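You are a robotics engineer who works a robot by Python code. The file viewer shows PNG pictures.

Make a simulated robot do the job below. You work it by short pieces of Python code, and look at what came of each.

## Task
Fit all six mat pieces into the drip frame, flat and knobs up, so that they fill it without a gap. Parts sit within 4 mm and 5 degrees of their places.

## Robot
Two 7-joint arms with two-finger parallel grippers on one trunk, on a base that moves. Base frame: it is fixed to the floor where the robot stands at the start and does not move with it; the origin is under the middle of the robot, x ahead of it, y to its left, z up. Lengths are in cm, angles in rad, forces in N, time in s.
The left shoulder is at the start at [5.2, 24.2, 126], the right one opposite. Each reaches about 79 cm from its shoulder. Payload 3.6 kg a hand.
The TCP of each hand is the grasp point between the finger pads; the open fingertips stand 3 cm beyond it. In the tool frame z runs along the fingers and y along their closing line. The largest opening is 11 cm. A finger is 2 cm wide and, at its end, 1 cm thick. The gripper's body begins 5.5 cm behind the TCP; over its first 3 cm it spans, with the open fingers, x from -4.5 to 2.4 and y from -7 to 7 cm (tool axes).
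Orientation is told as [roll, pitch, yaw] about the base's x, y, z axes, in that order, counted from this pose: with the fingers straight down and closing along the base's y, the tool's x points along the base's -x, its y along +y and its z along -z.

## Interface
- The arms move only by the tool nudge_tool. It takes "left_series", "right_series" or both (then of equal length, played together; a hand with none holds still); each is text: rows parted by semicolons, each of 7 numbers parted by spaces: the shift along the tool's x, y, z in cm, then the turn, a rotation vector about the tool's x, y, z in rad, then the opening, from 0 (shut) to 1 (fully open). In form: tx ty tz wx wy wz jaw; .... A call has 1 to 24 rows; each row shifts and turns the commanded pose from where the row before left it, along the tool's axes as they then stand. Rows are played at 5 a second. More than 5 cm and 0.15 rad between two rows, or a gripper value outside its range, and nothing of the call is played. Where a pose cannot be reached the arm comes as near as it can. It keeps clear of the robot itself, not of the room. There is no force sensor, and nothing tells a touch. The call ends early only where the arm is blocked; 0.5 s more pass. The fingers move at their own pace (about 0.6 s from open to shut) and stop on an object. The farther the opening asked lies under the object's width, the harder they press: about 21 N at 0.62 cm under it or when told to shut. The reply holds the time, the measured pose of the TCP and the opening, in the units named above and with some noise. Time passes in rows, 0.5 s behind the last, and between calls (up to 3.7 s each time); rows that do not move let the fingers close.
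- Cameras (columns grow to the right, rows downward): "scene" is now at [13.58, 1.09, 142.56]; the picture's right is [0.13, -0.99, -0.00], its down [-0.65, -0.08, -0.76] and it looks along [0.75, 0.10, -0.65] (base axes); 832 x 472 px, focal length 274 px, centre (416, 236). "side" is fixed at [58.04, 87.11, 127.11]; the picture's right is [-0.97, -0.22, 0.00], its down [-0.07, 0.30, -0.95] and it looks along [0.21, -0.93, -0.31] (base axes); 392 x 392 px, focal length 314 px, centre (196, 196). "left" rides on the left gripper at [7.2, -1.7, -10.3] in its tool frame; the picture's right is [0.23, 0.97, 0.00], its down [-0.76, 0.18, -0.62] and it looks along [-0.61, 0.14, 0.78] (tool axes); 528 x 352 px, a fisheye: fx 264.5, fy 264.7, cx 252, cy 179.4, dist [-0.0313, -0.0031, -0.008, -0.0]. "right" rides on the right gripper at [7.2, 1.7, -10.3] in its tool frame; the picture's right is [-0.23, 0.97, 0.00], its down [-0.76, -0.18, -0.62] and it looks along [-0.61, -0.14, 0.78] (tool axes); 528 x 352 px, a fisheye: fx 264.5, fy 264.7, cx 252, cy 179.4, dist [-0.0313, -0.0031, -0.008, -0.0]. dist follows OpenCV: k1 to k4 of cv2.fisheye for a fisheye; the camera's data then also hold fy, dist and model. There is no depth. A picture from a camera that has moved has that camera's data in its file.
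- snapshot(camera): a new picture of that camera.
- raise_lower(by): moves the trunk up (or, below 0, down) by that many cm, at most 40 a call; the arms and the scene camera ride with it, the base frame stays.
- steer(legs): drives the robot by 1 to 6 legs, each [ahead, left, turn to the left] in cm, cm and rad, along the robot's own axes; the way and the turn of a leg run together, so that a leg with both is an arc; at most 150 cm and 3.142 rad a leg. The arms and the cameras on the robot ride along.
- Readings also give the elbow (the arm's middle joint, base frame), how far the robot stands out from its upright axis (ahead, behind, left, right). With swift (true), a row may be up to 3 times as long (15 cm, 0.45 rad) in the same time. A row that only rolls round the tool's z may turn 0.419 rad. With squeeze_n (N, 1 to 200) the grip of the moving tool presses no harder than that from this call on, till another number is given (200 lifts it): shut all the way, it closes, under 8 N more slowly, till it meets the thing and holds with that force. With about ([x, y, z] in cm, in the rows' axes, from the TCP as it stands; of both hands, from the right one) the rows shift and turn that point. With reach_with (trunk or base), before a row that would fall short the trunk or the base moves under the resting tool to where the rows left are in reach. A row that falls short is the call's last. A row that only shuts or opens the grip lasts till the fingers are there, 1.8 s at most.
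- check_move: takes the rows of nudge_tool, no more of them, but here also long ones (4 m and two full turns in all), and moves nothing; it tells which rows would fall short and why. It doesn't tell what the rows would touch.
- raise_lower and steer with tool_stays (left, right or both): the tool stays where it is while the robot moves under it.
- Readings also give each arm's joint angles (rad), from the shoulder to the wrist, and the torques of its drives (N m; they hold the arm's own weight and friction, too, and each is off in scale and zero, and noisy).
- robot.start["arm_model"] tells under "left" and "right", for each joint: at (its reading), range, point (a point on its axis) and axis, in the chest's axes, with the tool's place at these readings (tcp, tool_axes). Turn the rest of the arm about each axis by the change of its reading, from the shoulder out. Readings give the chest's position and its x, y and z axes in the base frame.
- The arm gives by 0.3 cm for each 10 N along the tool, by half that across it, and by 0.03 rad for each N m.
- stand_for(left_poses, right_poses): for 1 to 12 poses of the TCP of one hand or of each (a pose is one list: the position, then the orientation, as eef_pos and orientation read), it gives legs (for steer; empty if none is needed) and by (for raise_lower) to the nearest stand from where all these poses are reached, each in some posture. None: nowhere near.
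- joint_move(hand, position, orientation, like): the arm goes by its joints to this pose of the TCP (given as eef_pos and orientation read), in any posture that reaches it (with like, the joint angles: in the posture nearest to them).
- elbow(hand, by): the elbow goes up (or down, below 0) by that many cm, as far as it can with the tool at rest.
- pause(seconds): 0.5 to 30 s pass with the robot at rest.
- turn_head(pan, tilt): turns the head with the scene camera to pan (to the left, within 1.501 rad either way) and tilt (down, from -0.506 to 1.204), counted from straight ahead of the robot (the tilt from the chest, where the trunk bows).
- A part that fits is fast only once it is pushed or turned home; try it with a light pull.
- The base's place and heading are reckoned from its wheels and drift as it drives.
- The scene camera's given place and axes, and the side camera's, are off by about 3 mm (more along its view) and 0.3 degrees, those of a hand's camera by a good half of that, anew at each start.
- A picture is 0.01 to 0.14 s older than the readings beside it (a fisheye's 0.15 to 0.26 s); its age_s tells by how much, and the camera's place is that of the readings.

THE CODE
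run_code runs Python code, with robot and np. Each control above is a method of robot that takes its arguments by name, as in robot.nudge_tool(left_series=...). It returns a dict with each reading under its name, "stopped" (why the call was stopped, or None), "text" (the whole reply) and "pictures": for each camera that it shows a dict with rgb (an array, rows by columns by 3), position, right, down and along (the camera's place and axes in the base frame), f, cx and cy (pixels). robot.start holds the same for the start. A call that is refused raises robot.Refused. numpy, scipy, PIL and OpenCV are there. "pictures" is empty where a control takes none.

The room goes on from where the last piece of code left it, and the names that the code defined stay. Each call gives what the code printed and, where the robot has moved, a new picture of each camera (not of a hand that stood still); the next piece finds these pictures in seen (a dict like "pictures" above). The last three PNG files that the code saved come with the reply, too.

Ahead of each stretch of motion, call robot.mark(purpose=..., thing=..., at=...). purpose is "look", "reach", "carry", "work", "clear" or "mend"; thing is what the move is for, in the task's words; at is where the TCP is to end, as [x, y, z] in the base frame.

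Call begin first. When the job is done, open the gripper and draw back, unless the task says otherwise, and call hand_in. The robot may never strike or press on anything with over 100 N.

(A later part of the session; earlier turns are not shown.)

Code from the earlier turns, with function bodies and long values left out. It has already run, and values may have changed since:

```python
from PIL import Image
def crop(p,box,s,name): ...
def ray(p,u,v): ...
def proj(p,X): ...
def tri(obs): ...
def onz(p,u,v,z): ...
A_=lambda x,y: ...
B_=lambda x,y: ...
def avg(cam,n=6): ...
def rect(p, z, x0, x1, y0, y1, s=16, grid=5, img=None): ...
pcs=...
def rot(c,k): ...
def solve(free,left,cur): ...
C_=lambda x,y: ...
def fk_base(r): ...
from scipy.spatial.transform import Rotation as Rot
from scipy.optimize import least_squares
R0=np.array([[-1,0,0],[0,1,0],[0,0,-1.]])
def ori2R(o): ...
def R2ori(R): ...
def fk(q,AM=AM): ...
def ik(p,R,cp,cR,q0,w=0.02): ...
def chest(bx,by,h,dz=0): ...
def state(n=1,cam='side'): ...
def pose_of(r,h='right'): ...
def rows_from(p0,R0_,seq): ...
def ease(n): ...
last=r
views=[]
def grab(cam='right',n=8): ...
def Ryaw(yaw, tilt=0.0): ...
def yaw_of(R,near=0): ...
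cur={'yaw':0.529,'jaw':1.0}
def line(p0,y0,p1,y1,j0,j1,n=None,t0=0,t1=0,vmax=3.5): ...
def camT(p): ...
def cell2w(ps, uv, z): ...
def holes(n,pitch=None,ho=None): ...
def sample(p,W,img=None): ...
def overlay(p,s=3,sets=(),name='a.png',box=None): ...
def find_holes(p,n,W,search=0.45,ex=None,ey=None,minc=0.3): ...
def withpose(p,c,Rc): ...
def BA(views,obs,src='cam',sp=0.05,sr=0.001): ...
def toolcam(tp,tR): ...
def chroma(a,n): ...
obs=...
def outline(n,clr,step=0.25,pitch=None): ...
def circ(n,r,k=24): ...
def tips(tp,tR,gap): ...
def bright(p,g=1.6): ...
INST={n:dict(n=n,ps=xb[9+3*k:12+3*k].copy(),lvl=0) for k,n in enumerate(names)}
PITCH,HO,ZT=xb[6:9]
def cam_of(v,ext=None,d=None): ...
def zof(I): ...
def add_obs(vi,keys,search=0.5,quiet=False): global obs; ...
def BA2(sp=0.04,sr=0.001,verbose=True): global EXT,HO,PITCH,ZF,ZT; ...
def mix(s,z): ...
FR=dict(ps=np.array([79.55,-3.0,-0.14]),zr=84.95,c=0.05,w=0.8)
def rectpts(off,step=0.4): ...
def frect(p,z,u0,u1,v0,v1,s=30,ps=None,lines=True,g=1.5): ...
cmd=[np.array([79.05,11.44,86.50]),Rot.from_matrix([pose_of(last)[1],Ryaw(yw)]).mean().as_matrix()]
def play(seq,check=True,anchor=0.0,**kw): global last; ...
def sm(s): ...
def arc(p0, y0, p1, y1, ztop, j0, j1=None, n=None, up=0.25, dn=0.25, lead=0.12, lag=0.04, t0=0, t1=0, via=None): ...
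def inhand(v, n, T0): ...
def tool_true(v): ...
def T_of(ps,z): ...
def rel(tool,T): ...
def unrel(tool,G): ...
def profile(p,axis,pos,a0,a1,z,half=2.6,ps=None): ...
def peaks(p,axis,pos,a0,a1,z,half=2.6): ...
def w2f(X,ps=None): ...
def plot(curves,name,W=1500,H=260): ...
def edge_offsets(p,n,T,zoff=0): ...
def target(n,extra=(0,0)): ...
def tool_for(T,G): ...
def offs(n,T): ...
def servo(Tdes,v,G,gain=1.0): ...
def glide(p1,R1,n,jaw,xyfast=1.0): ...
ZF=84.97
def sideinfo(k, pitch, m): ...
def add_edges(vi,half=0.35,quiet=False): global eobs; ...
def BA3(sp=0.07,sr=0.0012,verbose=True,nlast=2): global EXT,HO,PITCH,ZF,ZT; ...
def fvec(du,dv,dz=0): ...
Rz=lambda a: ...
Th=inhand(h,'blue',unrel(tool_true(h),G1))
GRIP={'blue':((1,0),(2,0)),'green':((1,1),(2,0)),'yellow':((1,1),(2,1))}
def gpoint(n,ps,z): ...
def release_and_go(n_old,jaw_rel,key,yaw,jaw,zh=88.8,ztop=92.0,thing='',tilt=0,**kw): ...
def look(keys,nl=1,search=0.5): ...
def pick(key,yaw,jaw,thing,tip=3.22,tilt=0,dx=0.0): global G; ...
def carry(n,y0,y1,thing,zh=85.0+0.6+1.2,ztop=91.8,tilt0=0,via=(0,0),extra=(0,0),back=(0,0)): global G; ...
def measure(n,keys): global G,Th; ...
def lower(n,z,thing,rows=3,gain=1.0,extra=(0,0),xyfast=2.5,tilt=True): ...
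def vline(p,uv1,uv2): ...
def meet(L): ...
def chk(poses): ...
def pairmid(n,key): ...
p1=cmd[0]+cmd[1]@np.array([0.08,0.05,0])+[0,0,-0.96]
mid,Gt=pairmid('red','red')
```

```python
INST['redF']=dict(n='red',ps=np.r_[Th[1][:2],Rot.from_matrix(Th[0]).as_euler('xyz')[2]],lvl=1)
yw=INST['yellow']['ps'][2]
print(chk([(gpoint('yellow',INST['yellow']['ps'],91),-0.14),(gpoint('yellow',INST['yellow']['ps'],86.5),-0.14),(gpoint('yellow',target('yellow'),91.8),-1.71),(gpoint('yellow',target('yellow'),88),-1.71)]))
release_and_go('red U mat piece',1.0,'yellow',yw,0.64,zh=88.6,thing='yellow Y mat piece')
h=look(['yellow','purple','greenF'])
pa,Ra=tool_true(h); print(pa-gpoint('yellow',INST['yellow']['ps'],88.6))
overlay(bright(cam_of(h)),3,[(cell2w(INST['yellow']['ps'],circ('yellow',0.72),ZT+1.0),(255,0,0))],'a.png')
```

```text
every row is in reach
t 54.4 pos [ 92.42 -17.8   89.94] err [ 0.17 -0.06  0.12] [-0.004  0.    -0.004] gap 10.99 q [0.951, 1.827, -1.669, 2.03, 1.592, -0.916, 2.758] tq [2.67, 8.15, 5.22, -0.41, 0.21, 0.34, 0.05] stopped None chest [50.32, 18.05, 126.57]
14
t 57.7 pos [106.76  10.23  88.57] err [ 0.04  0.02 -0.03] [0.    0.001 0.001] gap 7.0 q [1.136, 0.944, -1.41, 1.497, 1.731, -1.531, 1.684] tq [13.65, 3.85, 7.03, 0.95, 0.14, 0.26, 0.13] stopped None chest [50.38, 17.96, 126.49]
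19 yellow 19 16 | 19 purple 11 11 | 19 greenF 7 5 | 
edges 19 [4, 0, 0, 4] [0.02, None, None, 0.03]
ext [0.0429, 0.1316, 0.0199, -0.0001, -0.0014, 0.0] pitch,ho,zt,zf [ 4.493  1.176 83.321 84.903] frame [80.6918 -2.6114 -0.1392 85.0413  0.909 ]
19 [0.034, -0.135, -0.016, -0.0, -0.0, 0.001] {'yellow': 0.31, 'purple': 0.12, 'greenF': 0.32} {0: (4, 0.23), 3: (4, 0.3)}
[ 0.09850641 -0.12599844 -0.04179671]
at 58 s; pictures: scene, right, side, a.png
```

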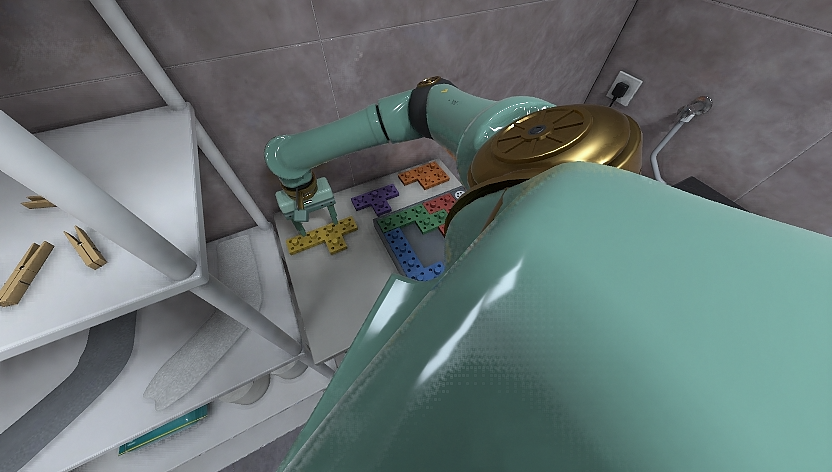

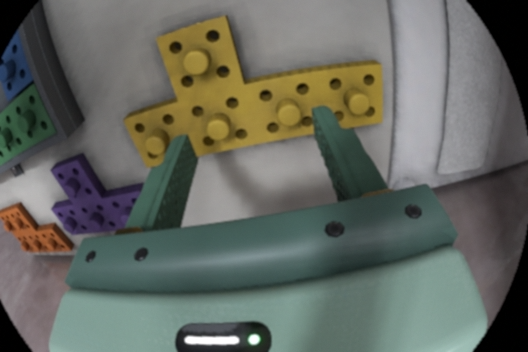

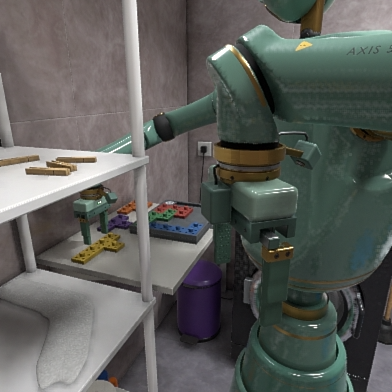

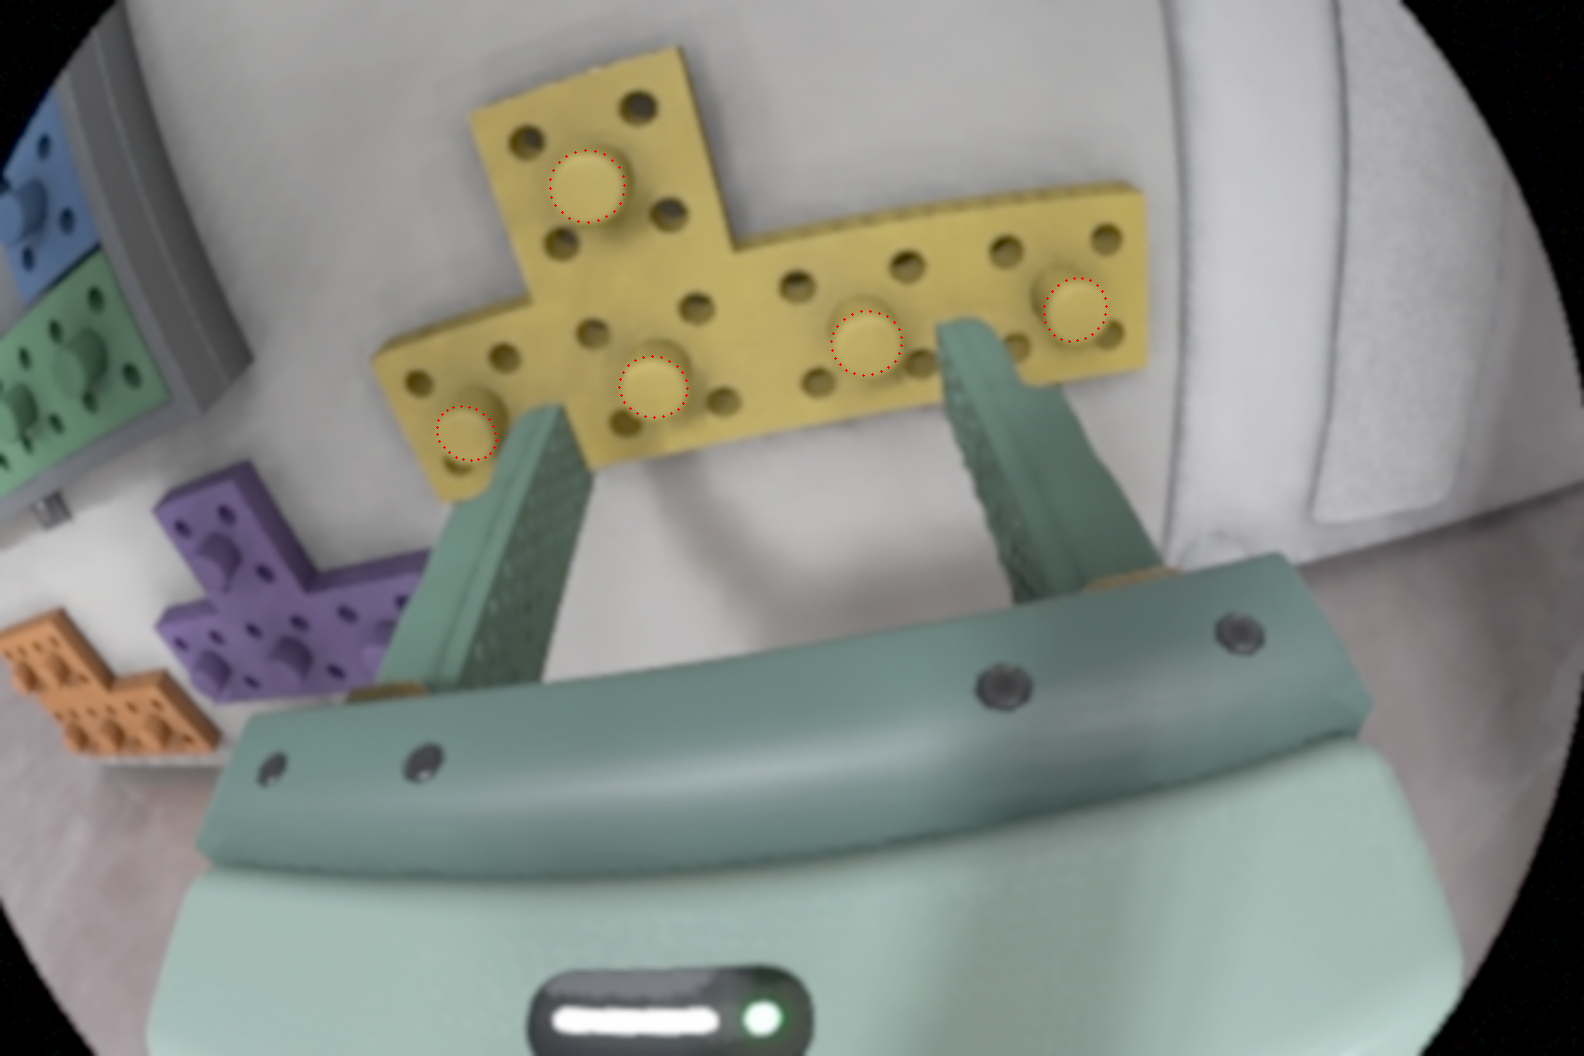

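```python
yw=INST['yellow']['ps'][2]
if pick('yellow',yw,0.64,'yellow Y mat piece',tip=3.25) and 5.6<last['right_finger_gap']<6.1:
    if carry('yellow',yw,-1.71,'yellow Y mat piece'):
        measure('yellow',['redF','greenF','blueF','orange'])
        Image.fromarray(bright(views[-1])['rgb']).resize((1584,1056),Image.BICUBIC).save('a.png')
```

```text
t 58.6 pos [106.77  10.3   86.77] err [0.11 0.01 0.18] [-0.002  0.001 -0.001] gap 7.0 q [1.105, 0.916, -1.412, 1.452, 1.698, -1.489, 1.656] tq [13.43, 4.47, 6.95, 1.18, 0.07, 0.34, 0.15] stopped None chest [50.38, 17.95, 126.48]
inhand yellow 14 med px 0.25 pose [103.138  17.605  82.981] rpy [ 0.0003 -0.0308 -0.1372]
pair middle in tool [0.1  0.01 3.65]
NOT GRIPPED
at 59 s; pictures: scene, right, side
```

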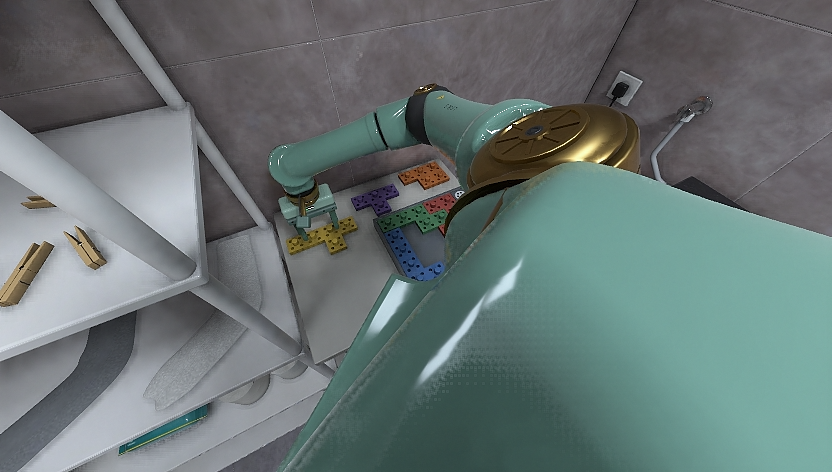

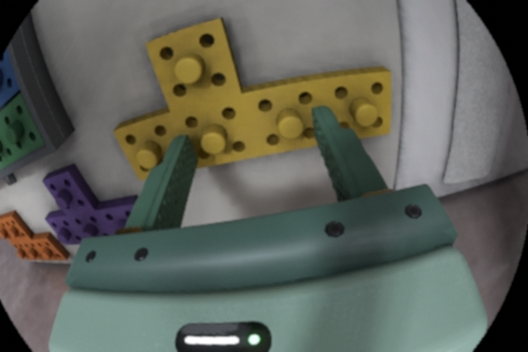

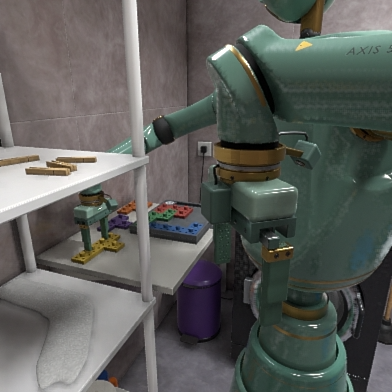

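```python
def glide(p1,R1,n,jaw,xyfast=1.0,rest=1):
    p0,Ra=cmd; w=Rot.from_matrix(R1@Ra.T).as_rotvec(); out=[]
    for s in ease(n):
        h=min(1,s*xyfast); out.append((np.r_[p0[:2]+(p1[:2]-p0[:2])*h,p0[2]+(p1[2]-p0[2])*s],Rot.from_rotvec(w*h).as_matrix()@Ra,jaw))
    return out+[out[-1]]*rest
p1=cmd[0]+[0,0,-0.24]
play([(p1,cmd[1],0.64),(p1,cmd[1],0.0)],check=False)
mid,G=pairmid('yellow','yellow')
if 5.6<last['right_finger_gap']<6.1 and mid[2]<3.5:
    if carry('yellow',yw,-1.71,'yellow Y mat piece'):
        measure('yellow',['redF','greenF','blueF','orange'])
        Image.fromarray(bright(views[-1])['rgb']).resize((1584,1056),Image.BICUBIC).save('a.png')
```

```text
t 59.6 pos [106.87  10.24  86.5 ] err [ 0.21 -0.05  0.15] [ 0.     0.001 -0.001] gap 5.83 q [1.101, 0.915, -1.412, 1.449, 1.695, -1.484, 1.655] tq [13.24, 4.17, 6.6, 0.8, -0.01, 0.23, 0.14] stopped None chest [50.35, 17.95, 126.49]
inhand yellow 14 med px 0.22 pose [103.25   17.543  83.212] rpy [ 0.0015 -0.0426 -0.1372]
pair middle in tool [ 0.09 -0.    3.11]
inhand yellow 14 med px 0.22 pose [103.25   17.542  83.21 ] rpy [ 0.0016 -0.0432 -0.1372]
22
t 64.4 pos [ 84.09 -26.24  89.89] err [-0.1  -0.12 -0.01] [-0.002 -0.    -0.003] gap 5.83 q [0.951, 2.066, -1.93, 2.04, 1.625, -0.602, 2.339] tq [-1.48, 8.58, 4.21, -0.53, 0.08, 0.34, 0.12] stopped None chest [50.36, 17.97, 126.52]
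20 redF 12 10 | 20 greenF 0 0 | 20 blueF 0 0 | 20 orange 7 5 | 
edges 20 [0, 3, 5, 8] [None, -0.04, -0.02, -0.01]
ext [0.0397, 0.1361, 0.0136, -0.0001, -0.0013, 0.0002] pitch,ho,zt,zf [ 4.497  1.177 83.312 84.889] frame [80.6871 -2.5905 -0.1394 85.0438  0.8886]
20 [0.061, 0.042, 0.153, 0.0, 0.001, 0.002] {'redF': 0.25, 'orange': 0.28} {1: (3, -0.39), 2: (5, -0.02), 3: (8, -0.09)}
inhand yellow 11 med px 0.49 pose [ 91.446 -22.5    87.038] rpy [ 0.0058  0.0182 -1.7081]
slip [-0.024 -0.036 -0.104] [-0.0055  0.0204 -0.0035]
red off u,v [-0.039  0.013] yaw 0.0003 z cells [84.89 84.89 84.89 84.89 84.89]
green off u,v [-0.007  0.075] yaw -0.0011 z cells [84.89 84.89 84.89 84.89 84.89]
blue off u,v [-0.028  0.001] yaw 0.0014 z cells [84.89 84.89 84.89 84.89 84.89]
yellow off u,v [ 0.147 -0.044] yaw 0.002 z cells [86.96 86.93 86.9  86.88 86.99]
at 64 s; pictures: scene, right, side, a.png
```

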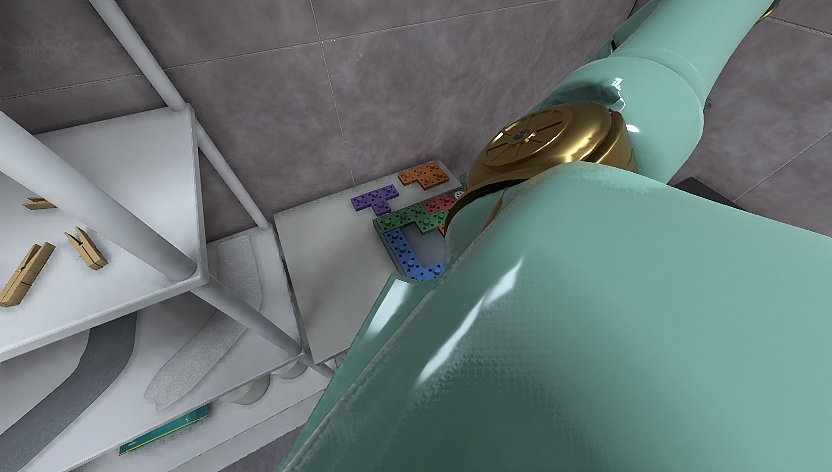

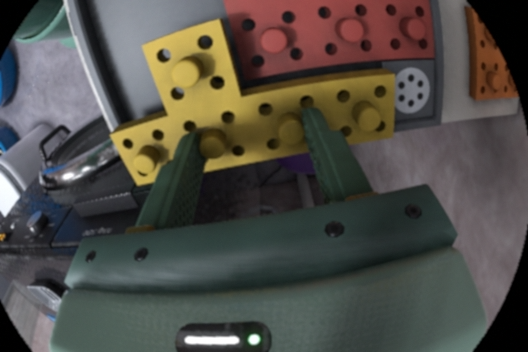

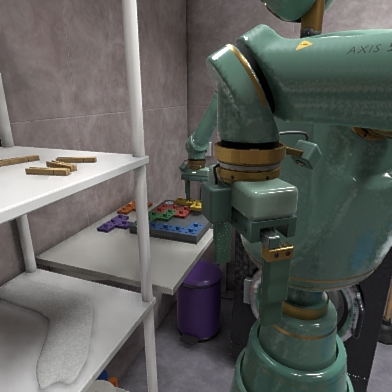

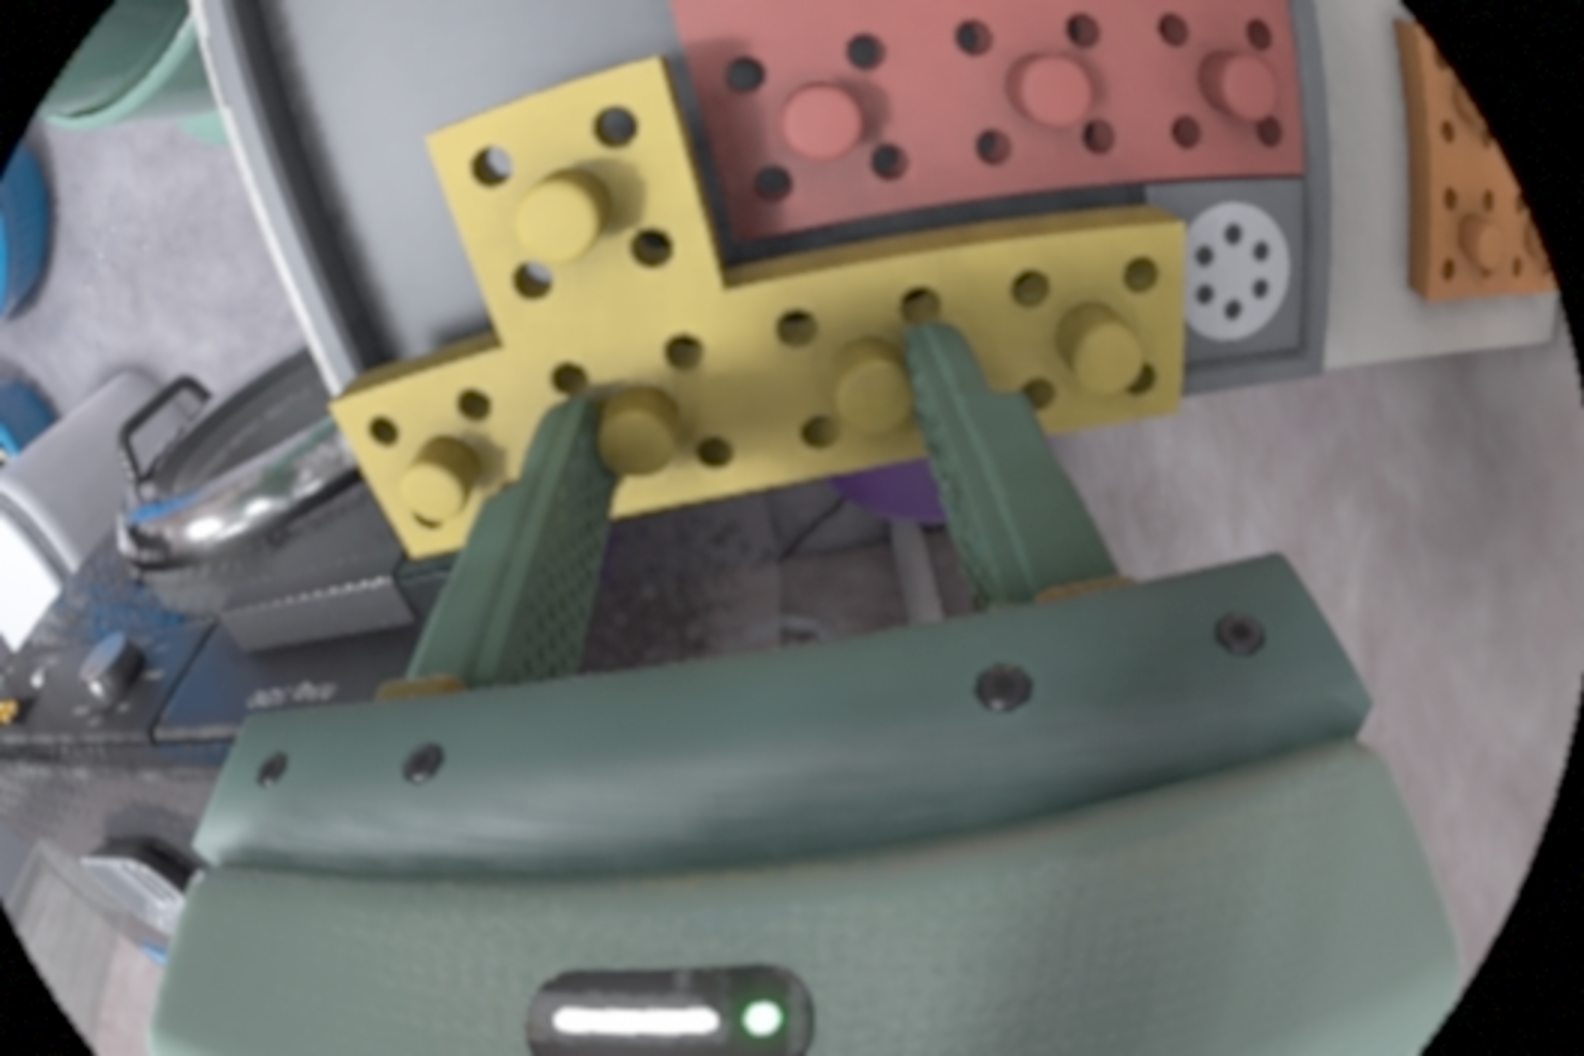

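```python
find_holes_old=find_holes
def find_holes(p,n,W,search=0.45,ex=None,ey=None,minc=0.3):
    o=find_holes_old(p,n,W,search,ex,ey,minc)
    ex=np.array([1,0,0.]) if ex is None else ex; ey=np.array([0,1,0.]) if ey is None else ey
    nz=np.cross(ex,ey); out=[]
    an=np.arange(40)*2*np.pi/40; rr=np.arange(0.1,0.66,0.01); D=np.cos(an)[:,None]*ex+np.sin(an)[:,None]*ey
    for i,uv,con,uni in o:
        d=ray(p,*uv); X=p['position']+d*((W[i]-p['position'])@nz)/(d@nz)
        res=np.linalg.norm(proj(p,X+0.1*ex)-uv)+np.linalg.norm(proj(p,X+0.1*ey)-uv)
        if res<2.2: out.append((i,uv,con,uni)); continue
        for it in range(3):
            a=sample(p,X+D[:,None,:]*rr[None,:,None]); c0=a[:,(rr>0.5)&(rr<0.6)].mean(1); cm=np.median(c0,0)
            good=np.linalg.norm(c0-cm,axis=1)<0.2*np.linalg.norm(cm)
            c=chroma(a,n); cc=chroma(c0,n)[:,None]; cin=c[:,(rr>0.2)&(rr<0.26)].mean(1)[:,None]
            dep=(cc-cin)[:,0]; good&=dep>0.13*cc[:,0]
            f=(c-cin)/np.maximum(cc-cin,1e-3); re=np.full(len(an),np.nan)
            for k in np.where(good)[0]:
                j=np.where((f[k,:-1]<0.5)&(f[k,1:]>=0.5)&(rr[:-1]>0.23)&(rr[:-1]<0.52))[0]
                if len(j): j=j[-1]; re[k]=rr[j]+0.01*(0.5-f[k,j])/(f[k,j+1]-f[k,j])
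            ok=~np.isnan(re)
            if ok.sum()<18: break
            s=least_squares(lambda x:np.r_[re[ok]-x[0]*np.cos(an[ok])-x[1]*np.sin(an[ok])-x[2],(x[2]-0.35)*2],[0,0,.35],loss='cauchy',f_scale=0.02)
            X=X+s.x[0]*ex+s.x[1]*ey
        else:
            if np.median(np.abs(s.fun))<0.02 and ok.sum()>=22: out.append((i,proj(p,X),max(con,0.3),0.0))
    return out
for vi,k in [(19,'yellow'),(14,'red'),(14,'yellow'),(10,'green'),(4,'blue2'),(2,'blue')]:
    inhand(views[vi],INST[k]['n'],T_of(INST[k]['ps'],ZT))
for vi in (7,8,9): inhand(views[vi],'blue',T_of(INST['blueF']['ps'],ZF))
Th=inhand(views[20],'yellow',Th); offs('yellow',Th); print(Rot.from_matrix(tool_true(views[20])[1]@R0.T).as_euler('xyz'))
```

```text
inhand yellow 18 med px 0.12 pose [103.229  17.533  83.345] rpy [-0.0002  0.0045 -0.1379]
inhand red 17 med px 0.1 pose [113.836  15.809  83.338] rpy [-0.0053  0.0049 -0.138 ]
inhand yellow 14 med px 0.12 pose [103.162  17.501  83.352] rpy [ 0.0035 -0.0033 -0.1336]
inhand green 17 med px 0.09 pose [92.526 19.027 83.293] rpy [ 0.0009 -0.0002 -0.1386]
inhand blue 15 med px 0.12 pose [79.961 18.102 83.322] rpy [ 0.0044  0.0026 -0.1345]
inhand blue 20 med px 0.08 pose [81.801 20.526 83.272] rpy [ 0.0042 -0.006  -0.1394]
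inhand blue 16 med px 0.12 pose [94.134 -4.415 84.959] rpy [ 2.8000e-03 -4.0000e-04 -1.7066e+00]
inhand blue 16 med px 0.12 pose [94.141 -4.398 84.948] rpy [ 0.0019 -0.0024 -1.7054]
inhand blue 16 med px 0.12 pose [94.041 -4.337 84.945] rpy [ 0.004  -0.0032 -1.7078]
inhand yellow 14 med px 0.1 pose [ 91.491 -22.562  87.036] rpy [ 6.0000e-04  3.7400e-02 -1.7139e+00]
yellow off u,v [ 0.159 -0.011] yaw -0.0037 z cells [86.87 86.87 86.86 86.86 87.03]
[-1.58627694e-03  4.19946316e-02 -1.71330778e+00]
at 64 s; pictures: none, as the robot has not moved
```

```python
used={}
for vi,k,i,uv in obs: used.setdefault(vi,set()).add(k)
for vi,ks in used.items(): add_obs(vi,list(ks),search=0.3,quiet=True)
BA3(nlast=3); BA3(nlast=1)
for k in ('blueF','greenF','redF'): offs(INST[k]['n'],T_of(INST[k]['ps'],ZF))
Th=inhand(views[20],'yellow',Th); G=rel(tool_true(views[20]),Th); offs('yellow',Th)
lower('yellow',86.0,'yellow Y mat piece',extra=(-0.04,0.02),gain=1.0)
d,th=measure('yellow',['redF','orange'])
Image.fromarray(frect(cam_of(views[-1]),FR['zr'],8,28,-4,24,s=40)).save('a.png')
```

```text
ext [0.0355, 0.1266, 0.004, -0.0007, -0.0012, 0.0001] pitch,ho,zt,zf [ 4.499  1.172 83.312 84.885] frame [80.6766 -2.5895 -0.139  85.054   0.8788]
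18 [-0.019, 0.049, -0.04, -0.001, -0.004, 0.0] {'orange': 0.14, 'greenF': 0.16, 'blueF': 0.16} {2: (4, 0.35), 3: (3, -0.08)}
19 [0.017, -0.13, -0.03, -0.0, -0.0, 0.002] {'purple': 0.14, 'yellow': 0.11, 'greenF': 0.3} {0: (4, 0.4), 3: (4, 0.42)}
20 [0.06, 0.039, 0.153, 0.0, 0.0, 0.002] {'redF': 0.12, 'orange': 0.33} {1: (3, -0.39), 2: (5, -0.03), 3: (8, -0.1)}
ext [0.0355, 0.1266, 0.004, -0.0007, -0.0012, 0.0001] pitch,ho,zt,zf [ 4.499  1.172 83.312 84.885] frame [80.6766 -2.5895 -0.139  85.0541  0.8787]
20 [0.06, 0.039, 0.153, 0.0, 0.0, 0.002] {'redF': 0.12, 'orange': 0.33} {1: (3, -0.39), 2: (5, -0.03), 3: (8, -0.1)}
blue off u,v [-0.027 -0.   ] yaw 0.001 z cells [84.89 84.89 84.89 84.89 84.89]
green off u,v [0.009 0.079] yaw -0.0002 z cells [84.89 84.89 84.89 84.89 84.89]
red off u,v [-0.026  0.054] yaw 0.0016 z cells [84.89 84.89 84.89 84.89 84.89]
inhand yellow 14 med px 0.09 pose [ 91.493 -22.558  87.031] rpy [ 1.0000e-04  3.6700e-02 -1.7141e+00]
yellow off u,v [ 0.149 -0.012] yaw -0.0042 z cells [86.87 86.87 86.87 86.87 87.03]
step [ 0.08  0.3  -0.86] [-0.0364  0.0052  0.0042]
t 65.2 pos [ 84.28 -25.88  89.02] err [ 0.04 -0.02 -0.01] [ 0.003  0.002 -0.005] gap 5.83 q [0.937, 2.03, -1.93, 2.044, 1.52, -0.616, 2.466] tq [-0.08, 9.5, 4.13, -0.43, 0.11, 0.32, 0.09] stopped None chest [50.39, 17.97, 126.52]
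21 redF 12 12 | 21 orange 9 5 | 
edges 21 [0, 7, 4, 8] [None, -0.01, 0.04, -0.01]
ext [0.0324, 0.1259, 0.0029, -0.0009, -0.0011, 0.0003] pitch,ho,zt,zf [ 4.499  1.172 83.313 84.874] frame [80.6759 -2.5761 -0.1392 85.0607  0.8707]
21 [-0.005, 0.002, 0.013, -0.001, -0.002, 0.001] {'redF': 0.16, 'orange': 0.17} {1: (7, -0.09), 2: (4, 0.29), 3: (8, -0.1)}
inhand yellow 14 med px 0.08 pose [ 91.621 -22.349  85.862] rpy [-7.0000e-04  2.5000e-03 -1.7136e+00]
slip [-0.003  0.001  0.003] [ 0.0002 -0.0003  0.0001]
red off u,v [-0.008  0.09 ] yaw 0.0009 z cells [84.87 84.87 84.87 84.87 84.87]
yellow off u,v [-0.06   0.093] yaw -0.0035 z cells [85.85 85.85 85.86 85.86 85.87]
at 65 s; pictures: scene, right, side, a.png
```

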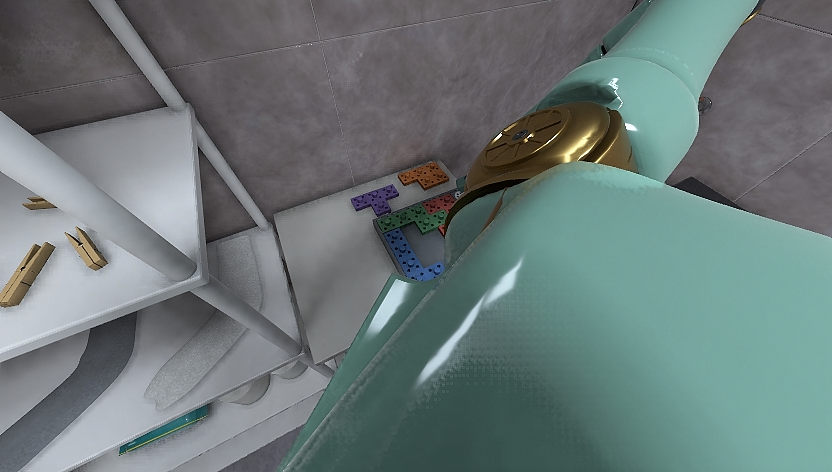

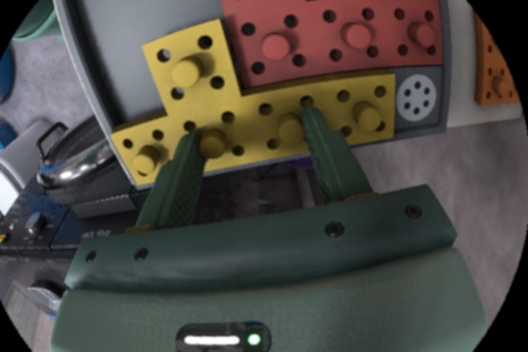

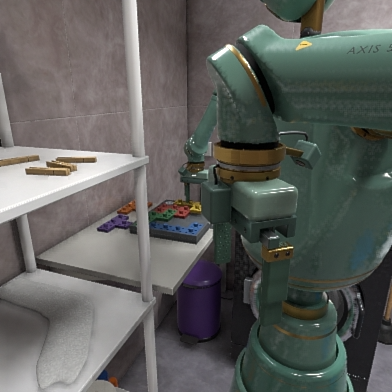

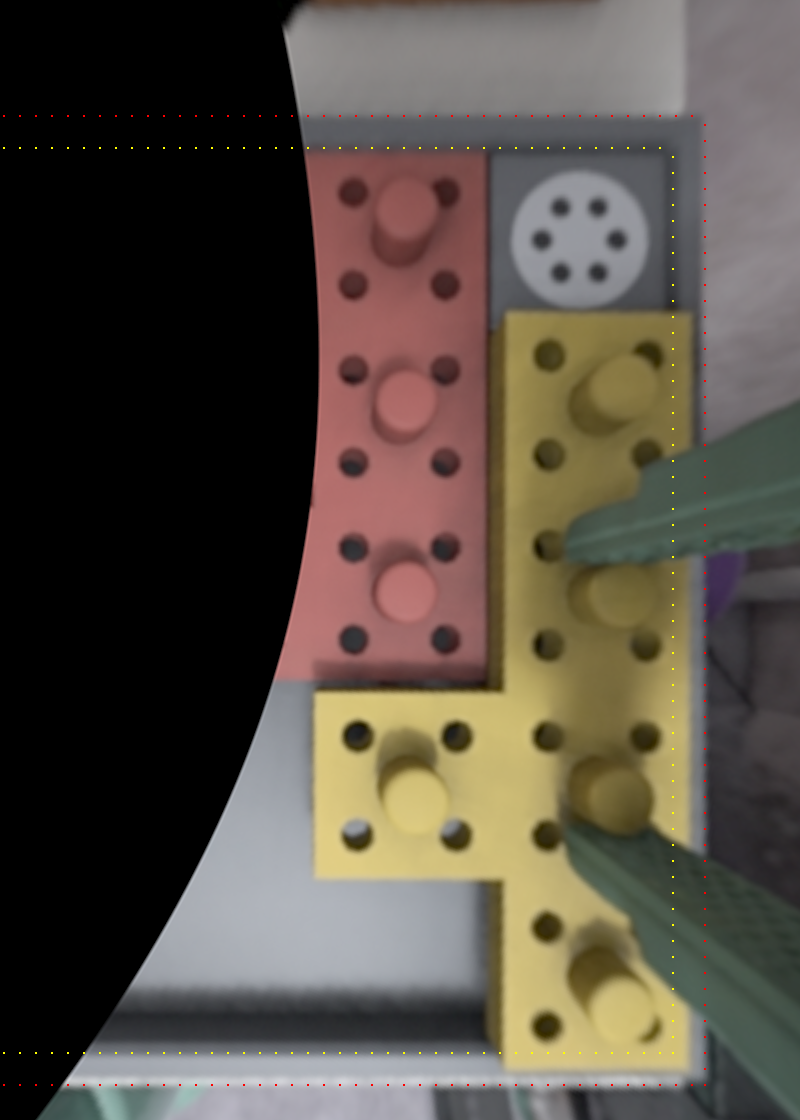

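```python
lower('yellow',84.88,'yellow Y mat piece',extra=(-0.02,0.07),gain=1.0)
d,th=measure('yellow',['redF','orange'])
Image.fromarray(frect(cam_of(views[-1]),FR['zr'],8,28,-4,24,s=40)).save('a.png')
for k in ('orange','purple'): print(k,INST[k]['ps'],w2f(gpoint(k,INST[k]['ps'],0)))
```

```text
step [-0.03 -0.03 -0.98] [-0.0026 -0.0004  0.0035]
t 66.2 pos [ 84.21 -25.96  88.09] err [-0.   -0.08  0.03] [ 0.003 -0.002 -0.004] gap 5.83 q [0.941, 2.0, -1.955, 2.025, 1.478, -0.59, 2.487] tq [-0.53, 8.77, 4.04, -0.58, 0.02, 0.28, 0.12] stopped None chest [50.37, 17.98, 126.52]
22 redF 12 12 | 22 orange 6 2 | 
edges 22 [0, 11, 3, 7] [None, -0.02, -0.01, -0.0]
ext [0.0332, 0.1264, 0.0008, -0.001, -0.0011, 0.0004] pitch,ho,zt,zf [ 4.501  1.173 83.312 84.876] frame [80.6721 -2.5714 -0.1391 85.0633  0.8636]
22 [0.033, 0.022, -0.017, -0.0, 0.001, 0.001] {'redF': 0.16, 'orange': 0.25} {1: (11, -0.25), 2: (3, -0.07), 3: (7, -0.02)}
inhand yellow 14 med px 0.08 pose [ 91.555 -22.371  84.908] rpy [ 1.6000e-03  8.0000e-04 -1.7088e+00]
slip [-0.002  0.001  0.009] [ 0.0003 -0.0012 -0.0002]
red off u,v [-0.007  0.086] yaw -0.0006 z cells [84.88 84.88 84.88 84.88 84.88]
yellow off u,v [0.004 0.045] yaw 0.0011 z cells [84.9  84.9  84.89 84.88 84.89]
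orange [107.55771957 -19.76323296  -0.11459847] [19.99143926 31.42528246]
purple [106.83101943  -2.91984391  -0.13803257] [ 1.21588923 28.20987995]
at 66 s; pictures: scene, right, side, a.png
```

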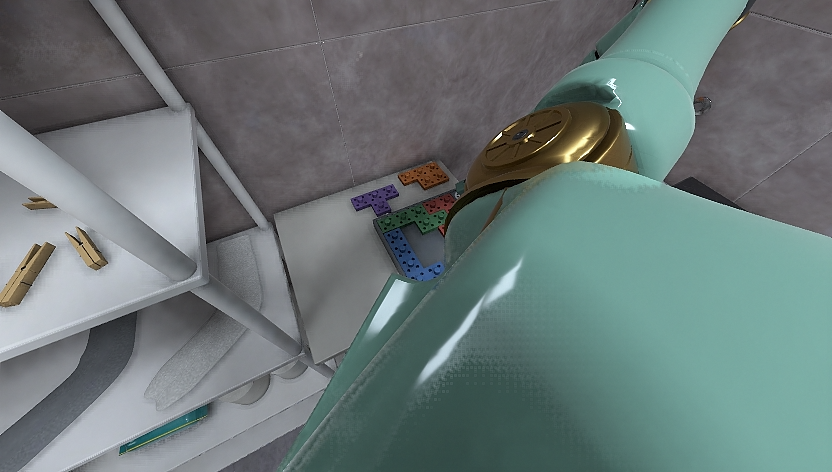

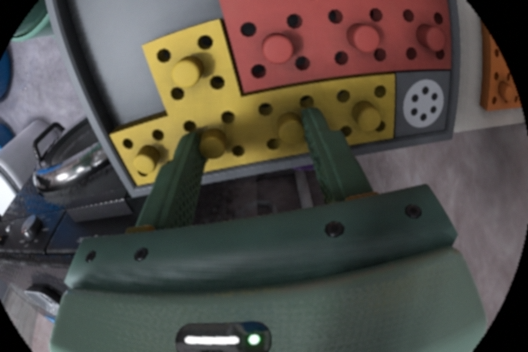

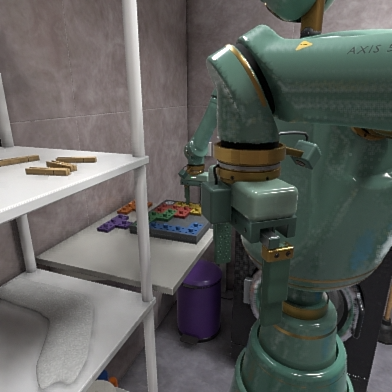

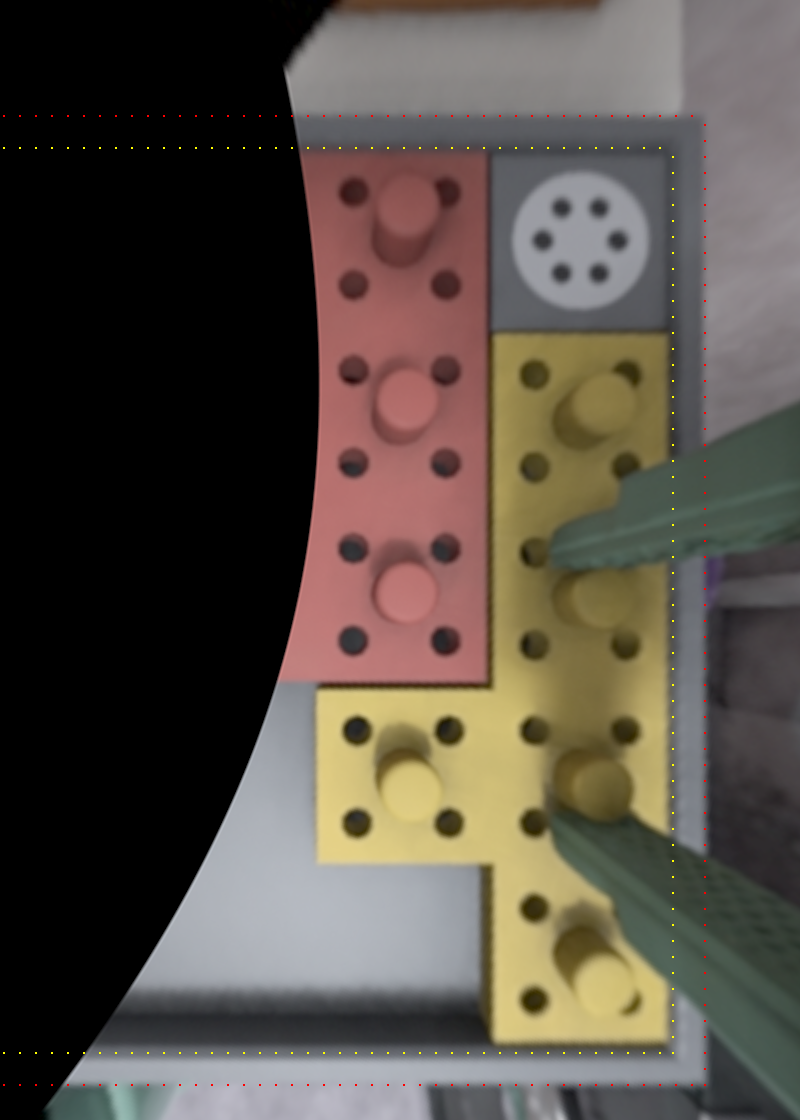

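```python
INST['yellowF']=dict(n='yellow',ps=np.r_[Th[1][:2],Rot.from_matrix(Th[0]).as_euler('xyz')[2]],lvl=1)
GRIP['orange']=((1,0),(2,0)); yw=INST['orange']['ps'][2]
t=chk([(gpoint('orange',INST['orange']['ps'],91),yw),(gpoint('orange',INST['orange']['ps'],86.5),yw),(gpoint('orange',target('orange'),91.8),3.0),(gpoint('orange',target('orange'),88),3.0)]); print(t)
if 'every' in t:
    release_and_go('yellow Y mat piece',0.61,'orange',yw,0.64,zh=88.6,thing='orange P mat piece')
    h=look(['orange','purple'])
    pa,Ra=tool_true(h); print(pa-gpoint('orange',INST['orange']['ps'],88.6))
    overlay(bright(cam_of(h)),3,[(cell2w(INST['orange']['ps'],circ('orange',0.72),ZT+1.0),(255,255,255))],'a.png')
```

```text
every row is in reach
t 67.3 pos [ 84.07 -25.94  89.79] err [-0.14 -0.06  0.13] [ 0.001 -0.002 -0.004] gap 6.67 q [0.923, 2.047, -1.908, 2.061, 1.524, -0.627, 2.464] tq [-0.89, 8.39, 3.77, -0.27, 0.06, 0.35, 0.14] stopped None chest [50.36, 17.99, 126.52]
15
t 70.6 pos [106.82 -26.57  88.65] err [ 0.03 -0.1   0.05] [-0.005  0.001 -0.002] gap 6.94 q [1.035, 1.529, -1.607, 1.216, 2.105, -1.117, 0.565] tq [5.86, 9.88, 5.7, -1.82, 0.06, 0.34, 0.12] stopped None chest [50.38, 17.98, 126.53]
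23 orange 18 17 | 23 purple 14 13 | 
edges 23 [0, 0, 0, 0] [None, None, None, None]
ext [0.0354, 0.1342, -0.0115, -0.0009, -0.0008, 0.0002] pitch,ho,zt,zf [ 4.503  1.173 83.307 84.877] frame [80.6692 -2.5772 -0.1387 85.0618  0.8645]
23 [-0.063, 0.047, 0.146, 0.001, -0.0, -0.001] {'orange': 0.12, 'purple': 0.17} {}
[-0.05914149 -0.03816627  0.19483028]
at 71 s; pictures: scene, right, side, a.png
```

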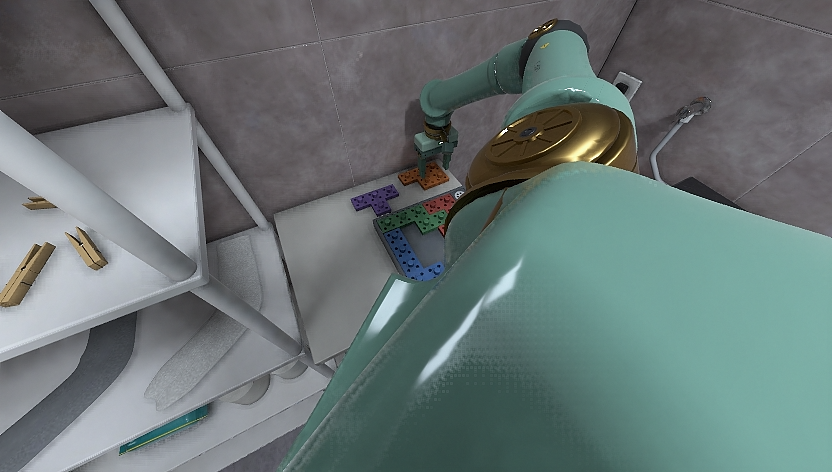

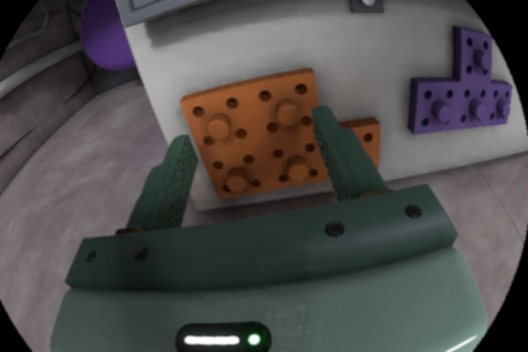

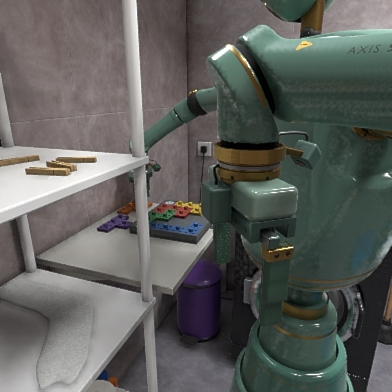

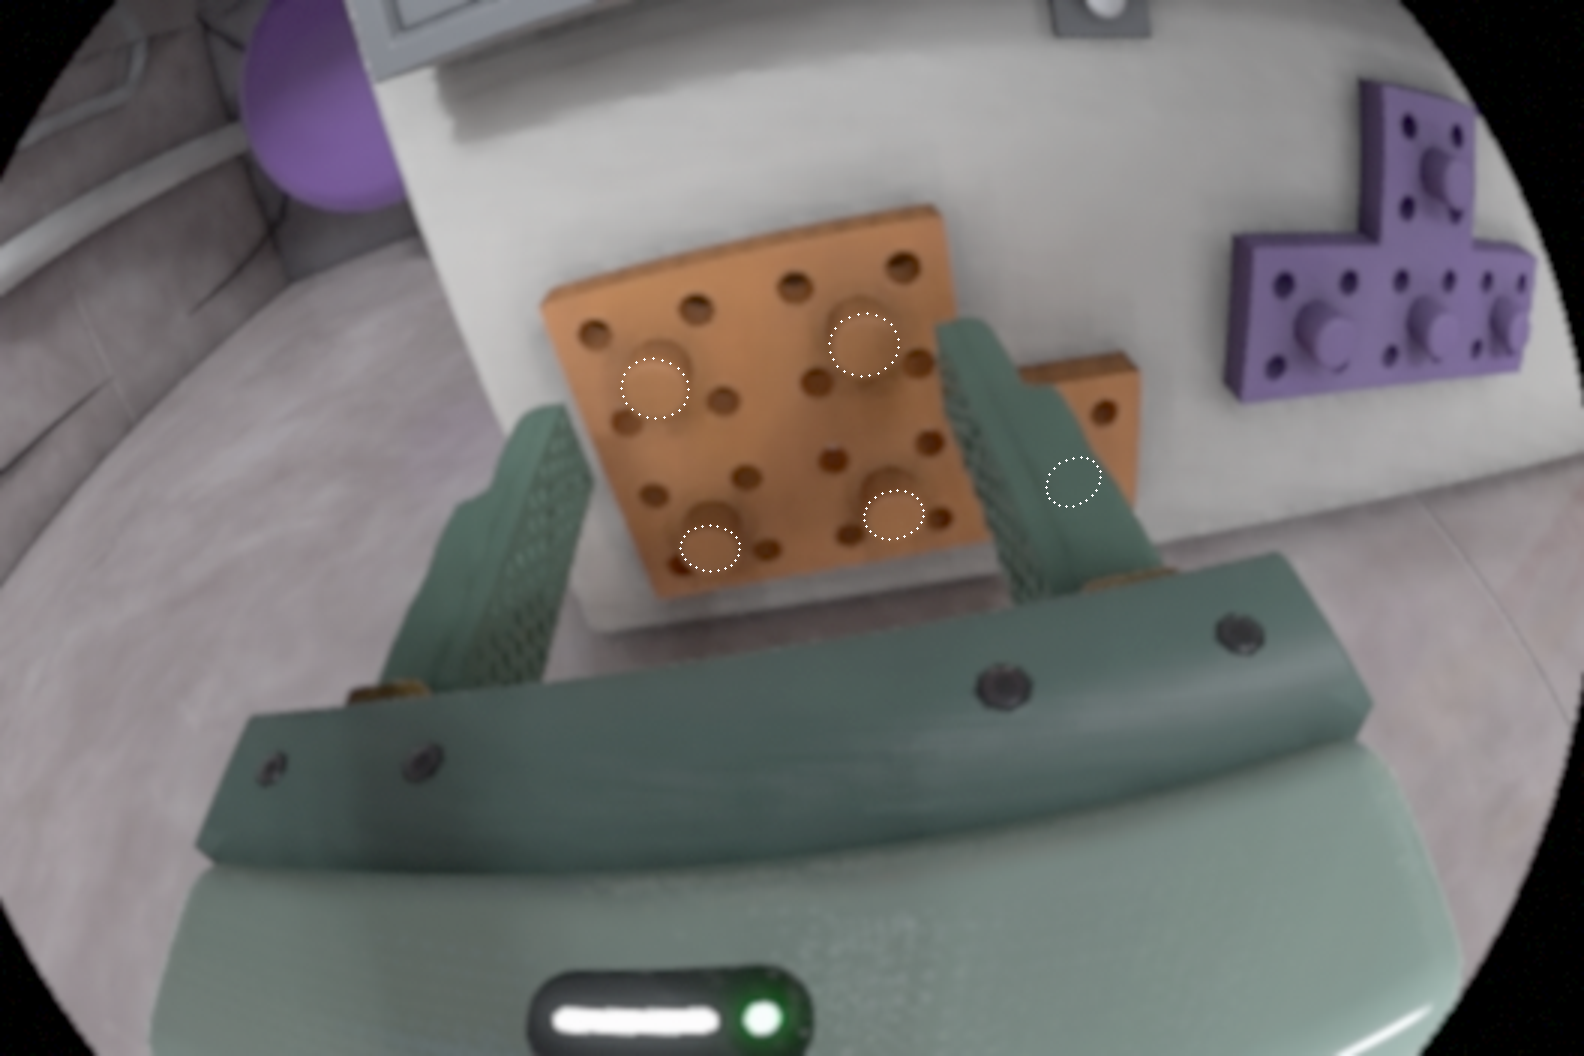

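```python
def pick_lift(key,yaw,jaw,thing,tip=3.22,back=(0,0),goal=None):
    global G
    n=INST[key]['n']; pa,Ra=tool_true(views[-1]); pm,_=pose_of(last); pa=np.r_[pa[:2],(pa[2]+pm[2])/2]
    Rd=Ryaw(yaw); g=gpoint(n,INST[key]['ps'],ZT+tip)
    p1=g+0.8*(cmd[0]-pa); R1=Rot.from_rotvec(0.6*Rot.from_matrix(cmd[1]@Ra.T).as_rotvec()).as_matrix()@Rd
    robot.mark(purpose='reach',thing=thing,at=list(np.round(p1,2)))
    play(glide(p1,R1,3,jaw,2.5))
    mid,G=pairmid(n,key)
    if abs(mid[0])>0.5 or abs(mid[1])>0.4 or not 2.95<mid[2]<3.6: print('NOT GRIPPED'); return False
    p0,Rs=cmd[0].copy(),cmd[1]; bk=np.r_[back,0]; seq=[]
    if abs(mid[2]-tip)>0.15: p0=p0+[0,0,tip-mid[2]]; seq.append((p0,Rs,jaw)); G=(G[0],G[1]+[0,0,tip-mid[2]])
    play(seq+[(p0,Rs,0.0)],check=False)
    if not 5.6<last['right_finger_gap']<6.1: return False
    return True
def carry(n,y0,y1,thing,zh=86.7,ztop=92.0,via=(0,0),extra=(0,0),back=(0,0)):
    global G
    h=grab(); G=rel(tool_true(h),inhand(h,n,unrel(tool_true(h),G)))
    pd,Rd=tool_for(T_of(target(n,extra),zh),G); p0,Rs=cmd[0].copy(),cmd[1]
    y1=yaw_of(Rd,y1); y0=yaw_of(Rs,y0); dy=y1-y0; bk=np.r_[back,0]; Rd=Ryaw(y1)
    robot.mark(purpose='carry',thing=thing,at=list(np.round(pd,2)))
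    seq=[(p0+[0,0,0.8],Rs,0.0),(p0+[0,0,2.3]+0.3*bk,Rs,0.0),(p0+[0,0,3.9]+bk,Rs,0.0)]; p0=p0+bk
    m=int(max(np.ceil(abs(dy)/0.146),np.ceil(np.linalg.norm(pd-p0)/2.6))); k=min(0.6,(0.146*m/abs(dy)-1)*2)
    dR=Rot.from_matrix((Rz(dy)@Rs).T@Rd).as_rotvec()
    for s in np.arange(1,m+1)/m:
        hh=0.3*s+0.7*sm(s); hy=(1-k)*s+k*sm(s)
        z=p0[2]+3.9+(ztop-p0[2]-3.9)*min(1,s*m/2)-0.4*sm((s-0.8)/0.2)
        seq.append((np.r_[p0[:2]+(pd[:2]-p0[:2])*hh+np.array(via)*np.sin(np.pi*hh),z],Rz(dy*hy)@Rs@Rot.from_rotvec(dR*hh).as_matrix(),0.0))
    seq+=[(np.r_[pd[:2],(ztop-0.4+3*pd[2])/4],Rd,0.0),(pd,Rd,0.0)]
    if len(seq)>24:
        c=max(3,len(seq)-24)
        if not play(seq[:c]): return False
        seq=seq[c:]
    if len(seq)<24: seq.append(seq[-1])
    if not play(seq,anchor=0.3): return False
    cur['yaw']=y1; return True
yw=INST['orange']['ps'][2]
if pick_lift('orange',yw,0.64,'orange P mat piece'):
    if carry('orange',yw,3.0,'orange P mat piece',back=fvec(-0.4,-1.5)[:2],extra=(-0.02,0.05)):
        measure('orange',['redF','greenF','blueF','yellowF'])
        Image.fromarray(bright(views[-1])['rgb']).resize((1584,1056),Image.BICUBIC).save('a.png')
```

```text
t 71.5 pos [106.85 -26.35  86.54] err [0.   0.12 0.1 ] [ 0.001 -0.003 -0.   ] gap 6.94 q [0.993, 1.485, -1.625, 1.164, 2.129, -1.047, 0.503] tq [6.36, 10.48, 5.44, -1.98, 0.06, 0.32, 0.14] stopped None chest [50.4, 17.98, 126.53]
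inhand orange 15 med px 0.1 pose [107.691 -19.67   83.082] rpy [-0.0047  0.0016 -0.1173]
pair middle in tool [-0.04 -0.03  3.43]
t 72.6 pos [106.69 -26.4   86.43] err [-0.16  0.07  0.2 ] [ 0.002 -0.002  0.003] gap 5.91 q [0.988, 1.48, -1.627, 1.155, 2.133, -1.044, 0.497] tq [6.24, 9.65, 5.3, -1.91, 0.11, 0.29, 0.09] stopped None chest [50.36, 17.99, 126.53]
inhand orange 14 med px 0.07 pose [107.486 -19.682  83.391] rpy [ 0.0011 -0.0004 -0.1134]
t 73.8 pos [105.5  -25.88  90.24] err [ 0.08 -0.02  0.11] [ 0.003 -0.     0.003] gap 5.91 q [1.028, 1.604, -1.578, 1.346, 2.065, -1.124, 0.627] tq [5.78, 9.22, 6.23, -2.26, 0.22, 0.18, 0.06] stopped None chest [50.48, 17.94, 126.75]
t 79.0 pos [ 83.54 -14.3   89.93] err [-0.02  0.04  0.18] [ 0.001 -0.003 -0.002] gap 5.91 q [1.011, 1.902, -1.881, 2.344, 1.203, -0.925, -1.567] tq [0.85, 6.7, 4.13, 1.53, 0.07, 0.15, 0.13] stopped None chest [50.22, 17.97, 126.49]
24 redF 7 7 | 24 greenF 2 2 | 24 blueF 15 14 | 24 yellowF 15 15 | 
edges 24 [18, 13, 0, 0] [-0.01, 0.03, None, None]
ext [0.0414, 0.1254, -0.012, -0.001, -0.0009, -0.0] pitch,ho,zt,zf [ 4.503  1.173 83.308 84.884] frame [80.6667 -2.5847 -0.1386 85.0589  0.8705]
24 [0.028, -0.053, -0.088, 0.002, -0.001, 0.002] {'redF': 0.2, 'greenF': 0.26, 'blueF': 0.19, 'yellowF': 0.15} {0: (18, -0.1), 1: (13, 0.31)}
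inhand orange 13 med px 0.06 pose [ 82.64  -21.034  86.759] rpy [-0.008   0.0092  3.0008]
slip [ 0.014  0.009 -0.006] [0.0022 0.0037 0.0015]
red off u,v [-0.026  0.08 ] yaw -0.0012 z cells [84.88 84.88 84.88 84.88 84.88]
green off u,v [0.021 0.077] yaw -0.0005 z cells [84.88 84.88 84.88 84.88 84.88]
blue off u,v [-0.022  0.006] yaw 0.0006 z cells [84.88 84.88 84.88 84.88 84.88]
yellow off u,v [-0.02   0.026] yaw -0.0015 z cells [84.88 84.88 84.88 84.88 84.88]
orange off u,v [-0.036  0.102] yaw -0.0022 z cells [86.72 86.75 86.79 86.8  86.83]
at 79 s; pictures: scene, right, side, a.png
```

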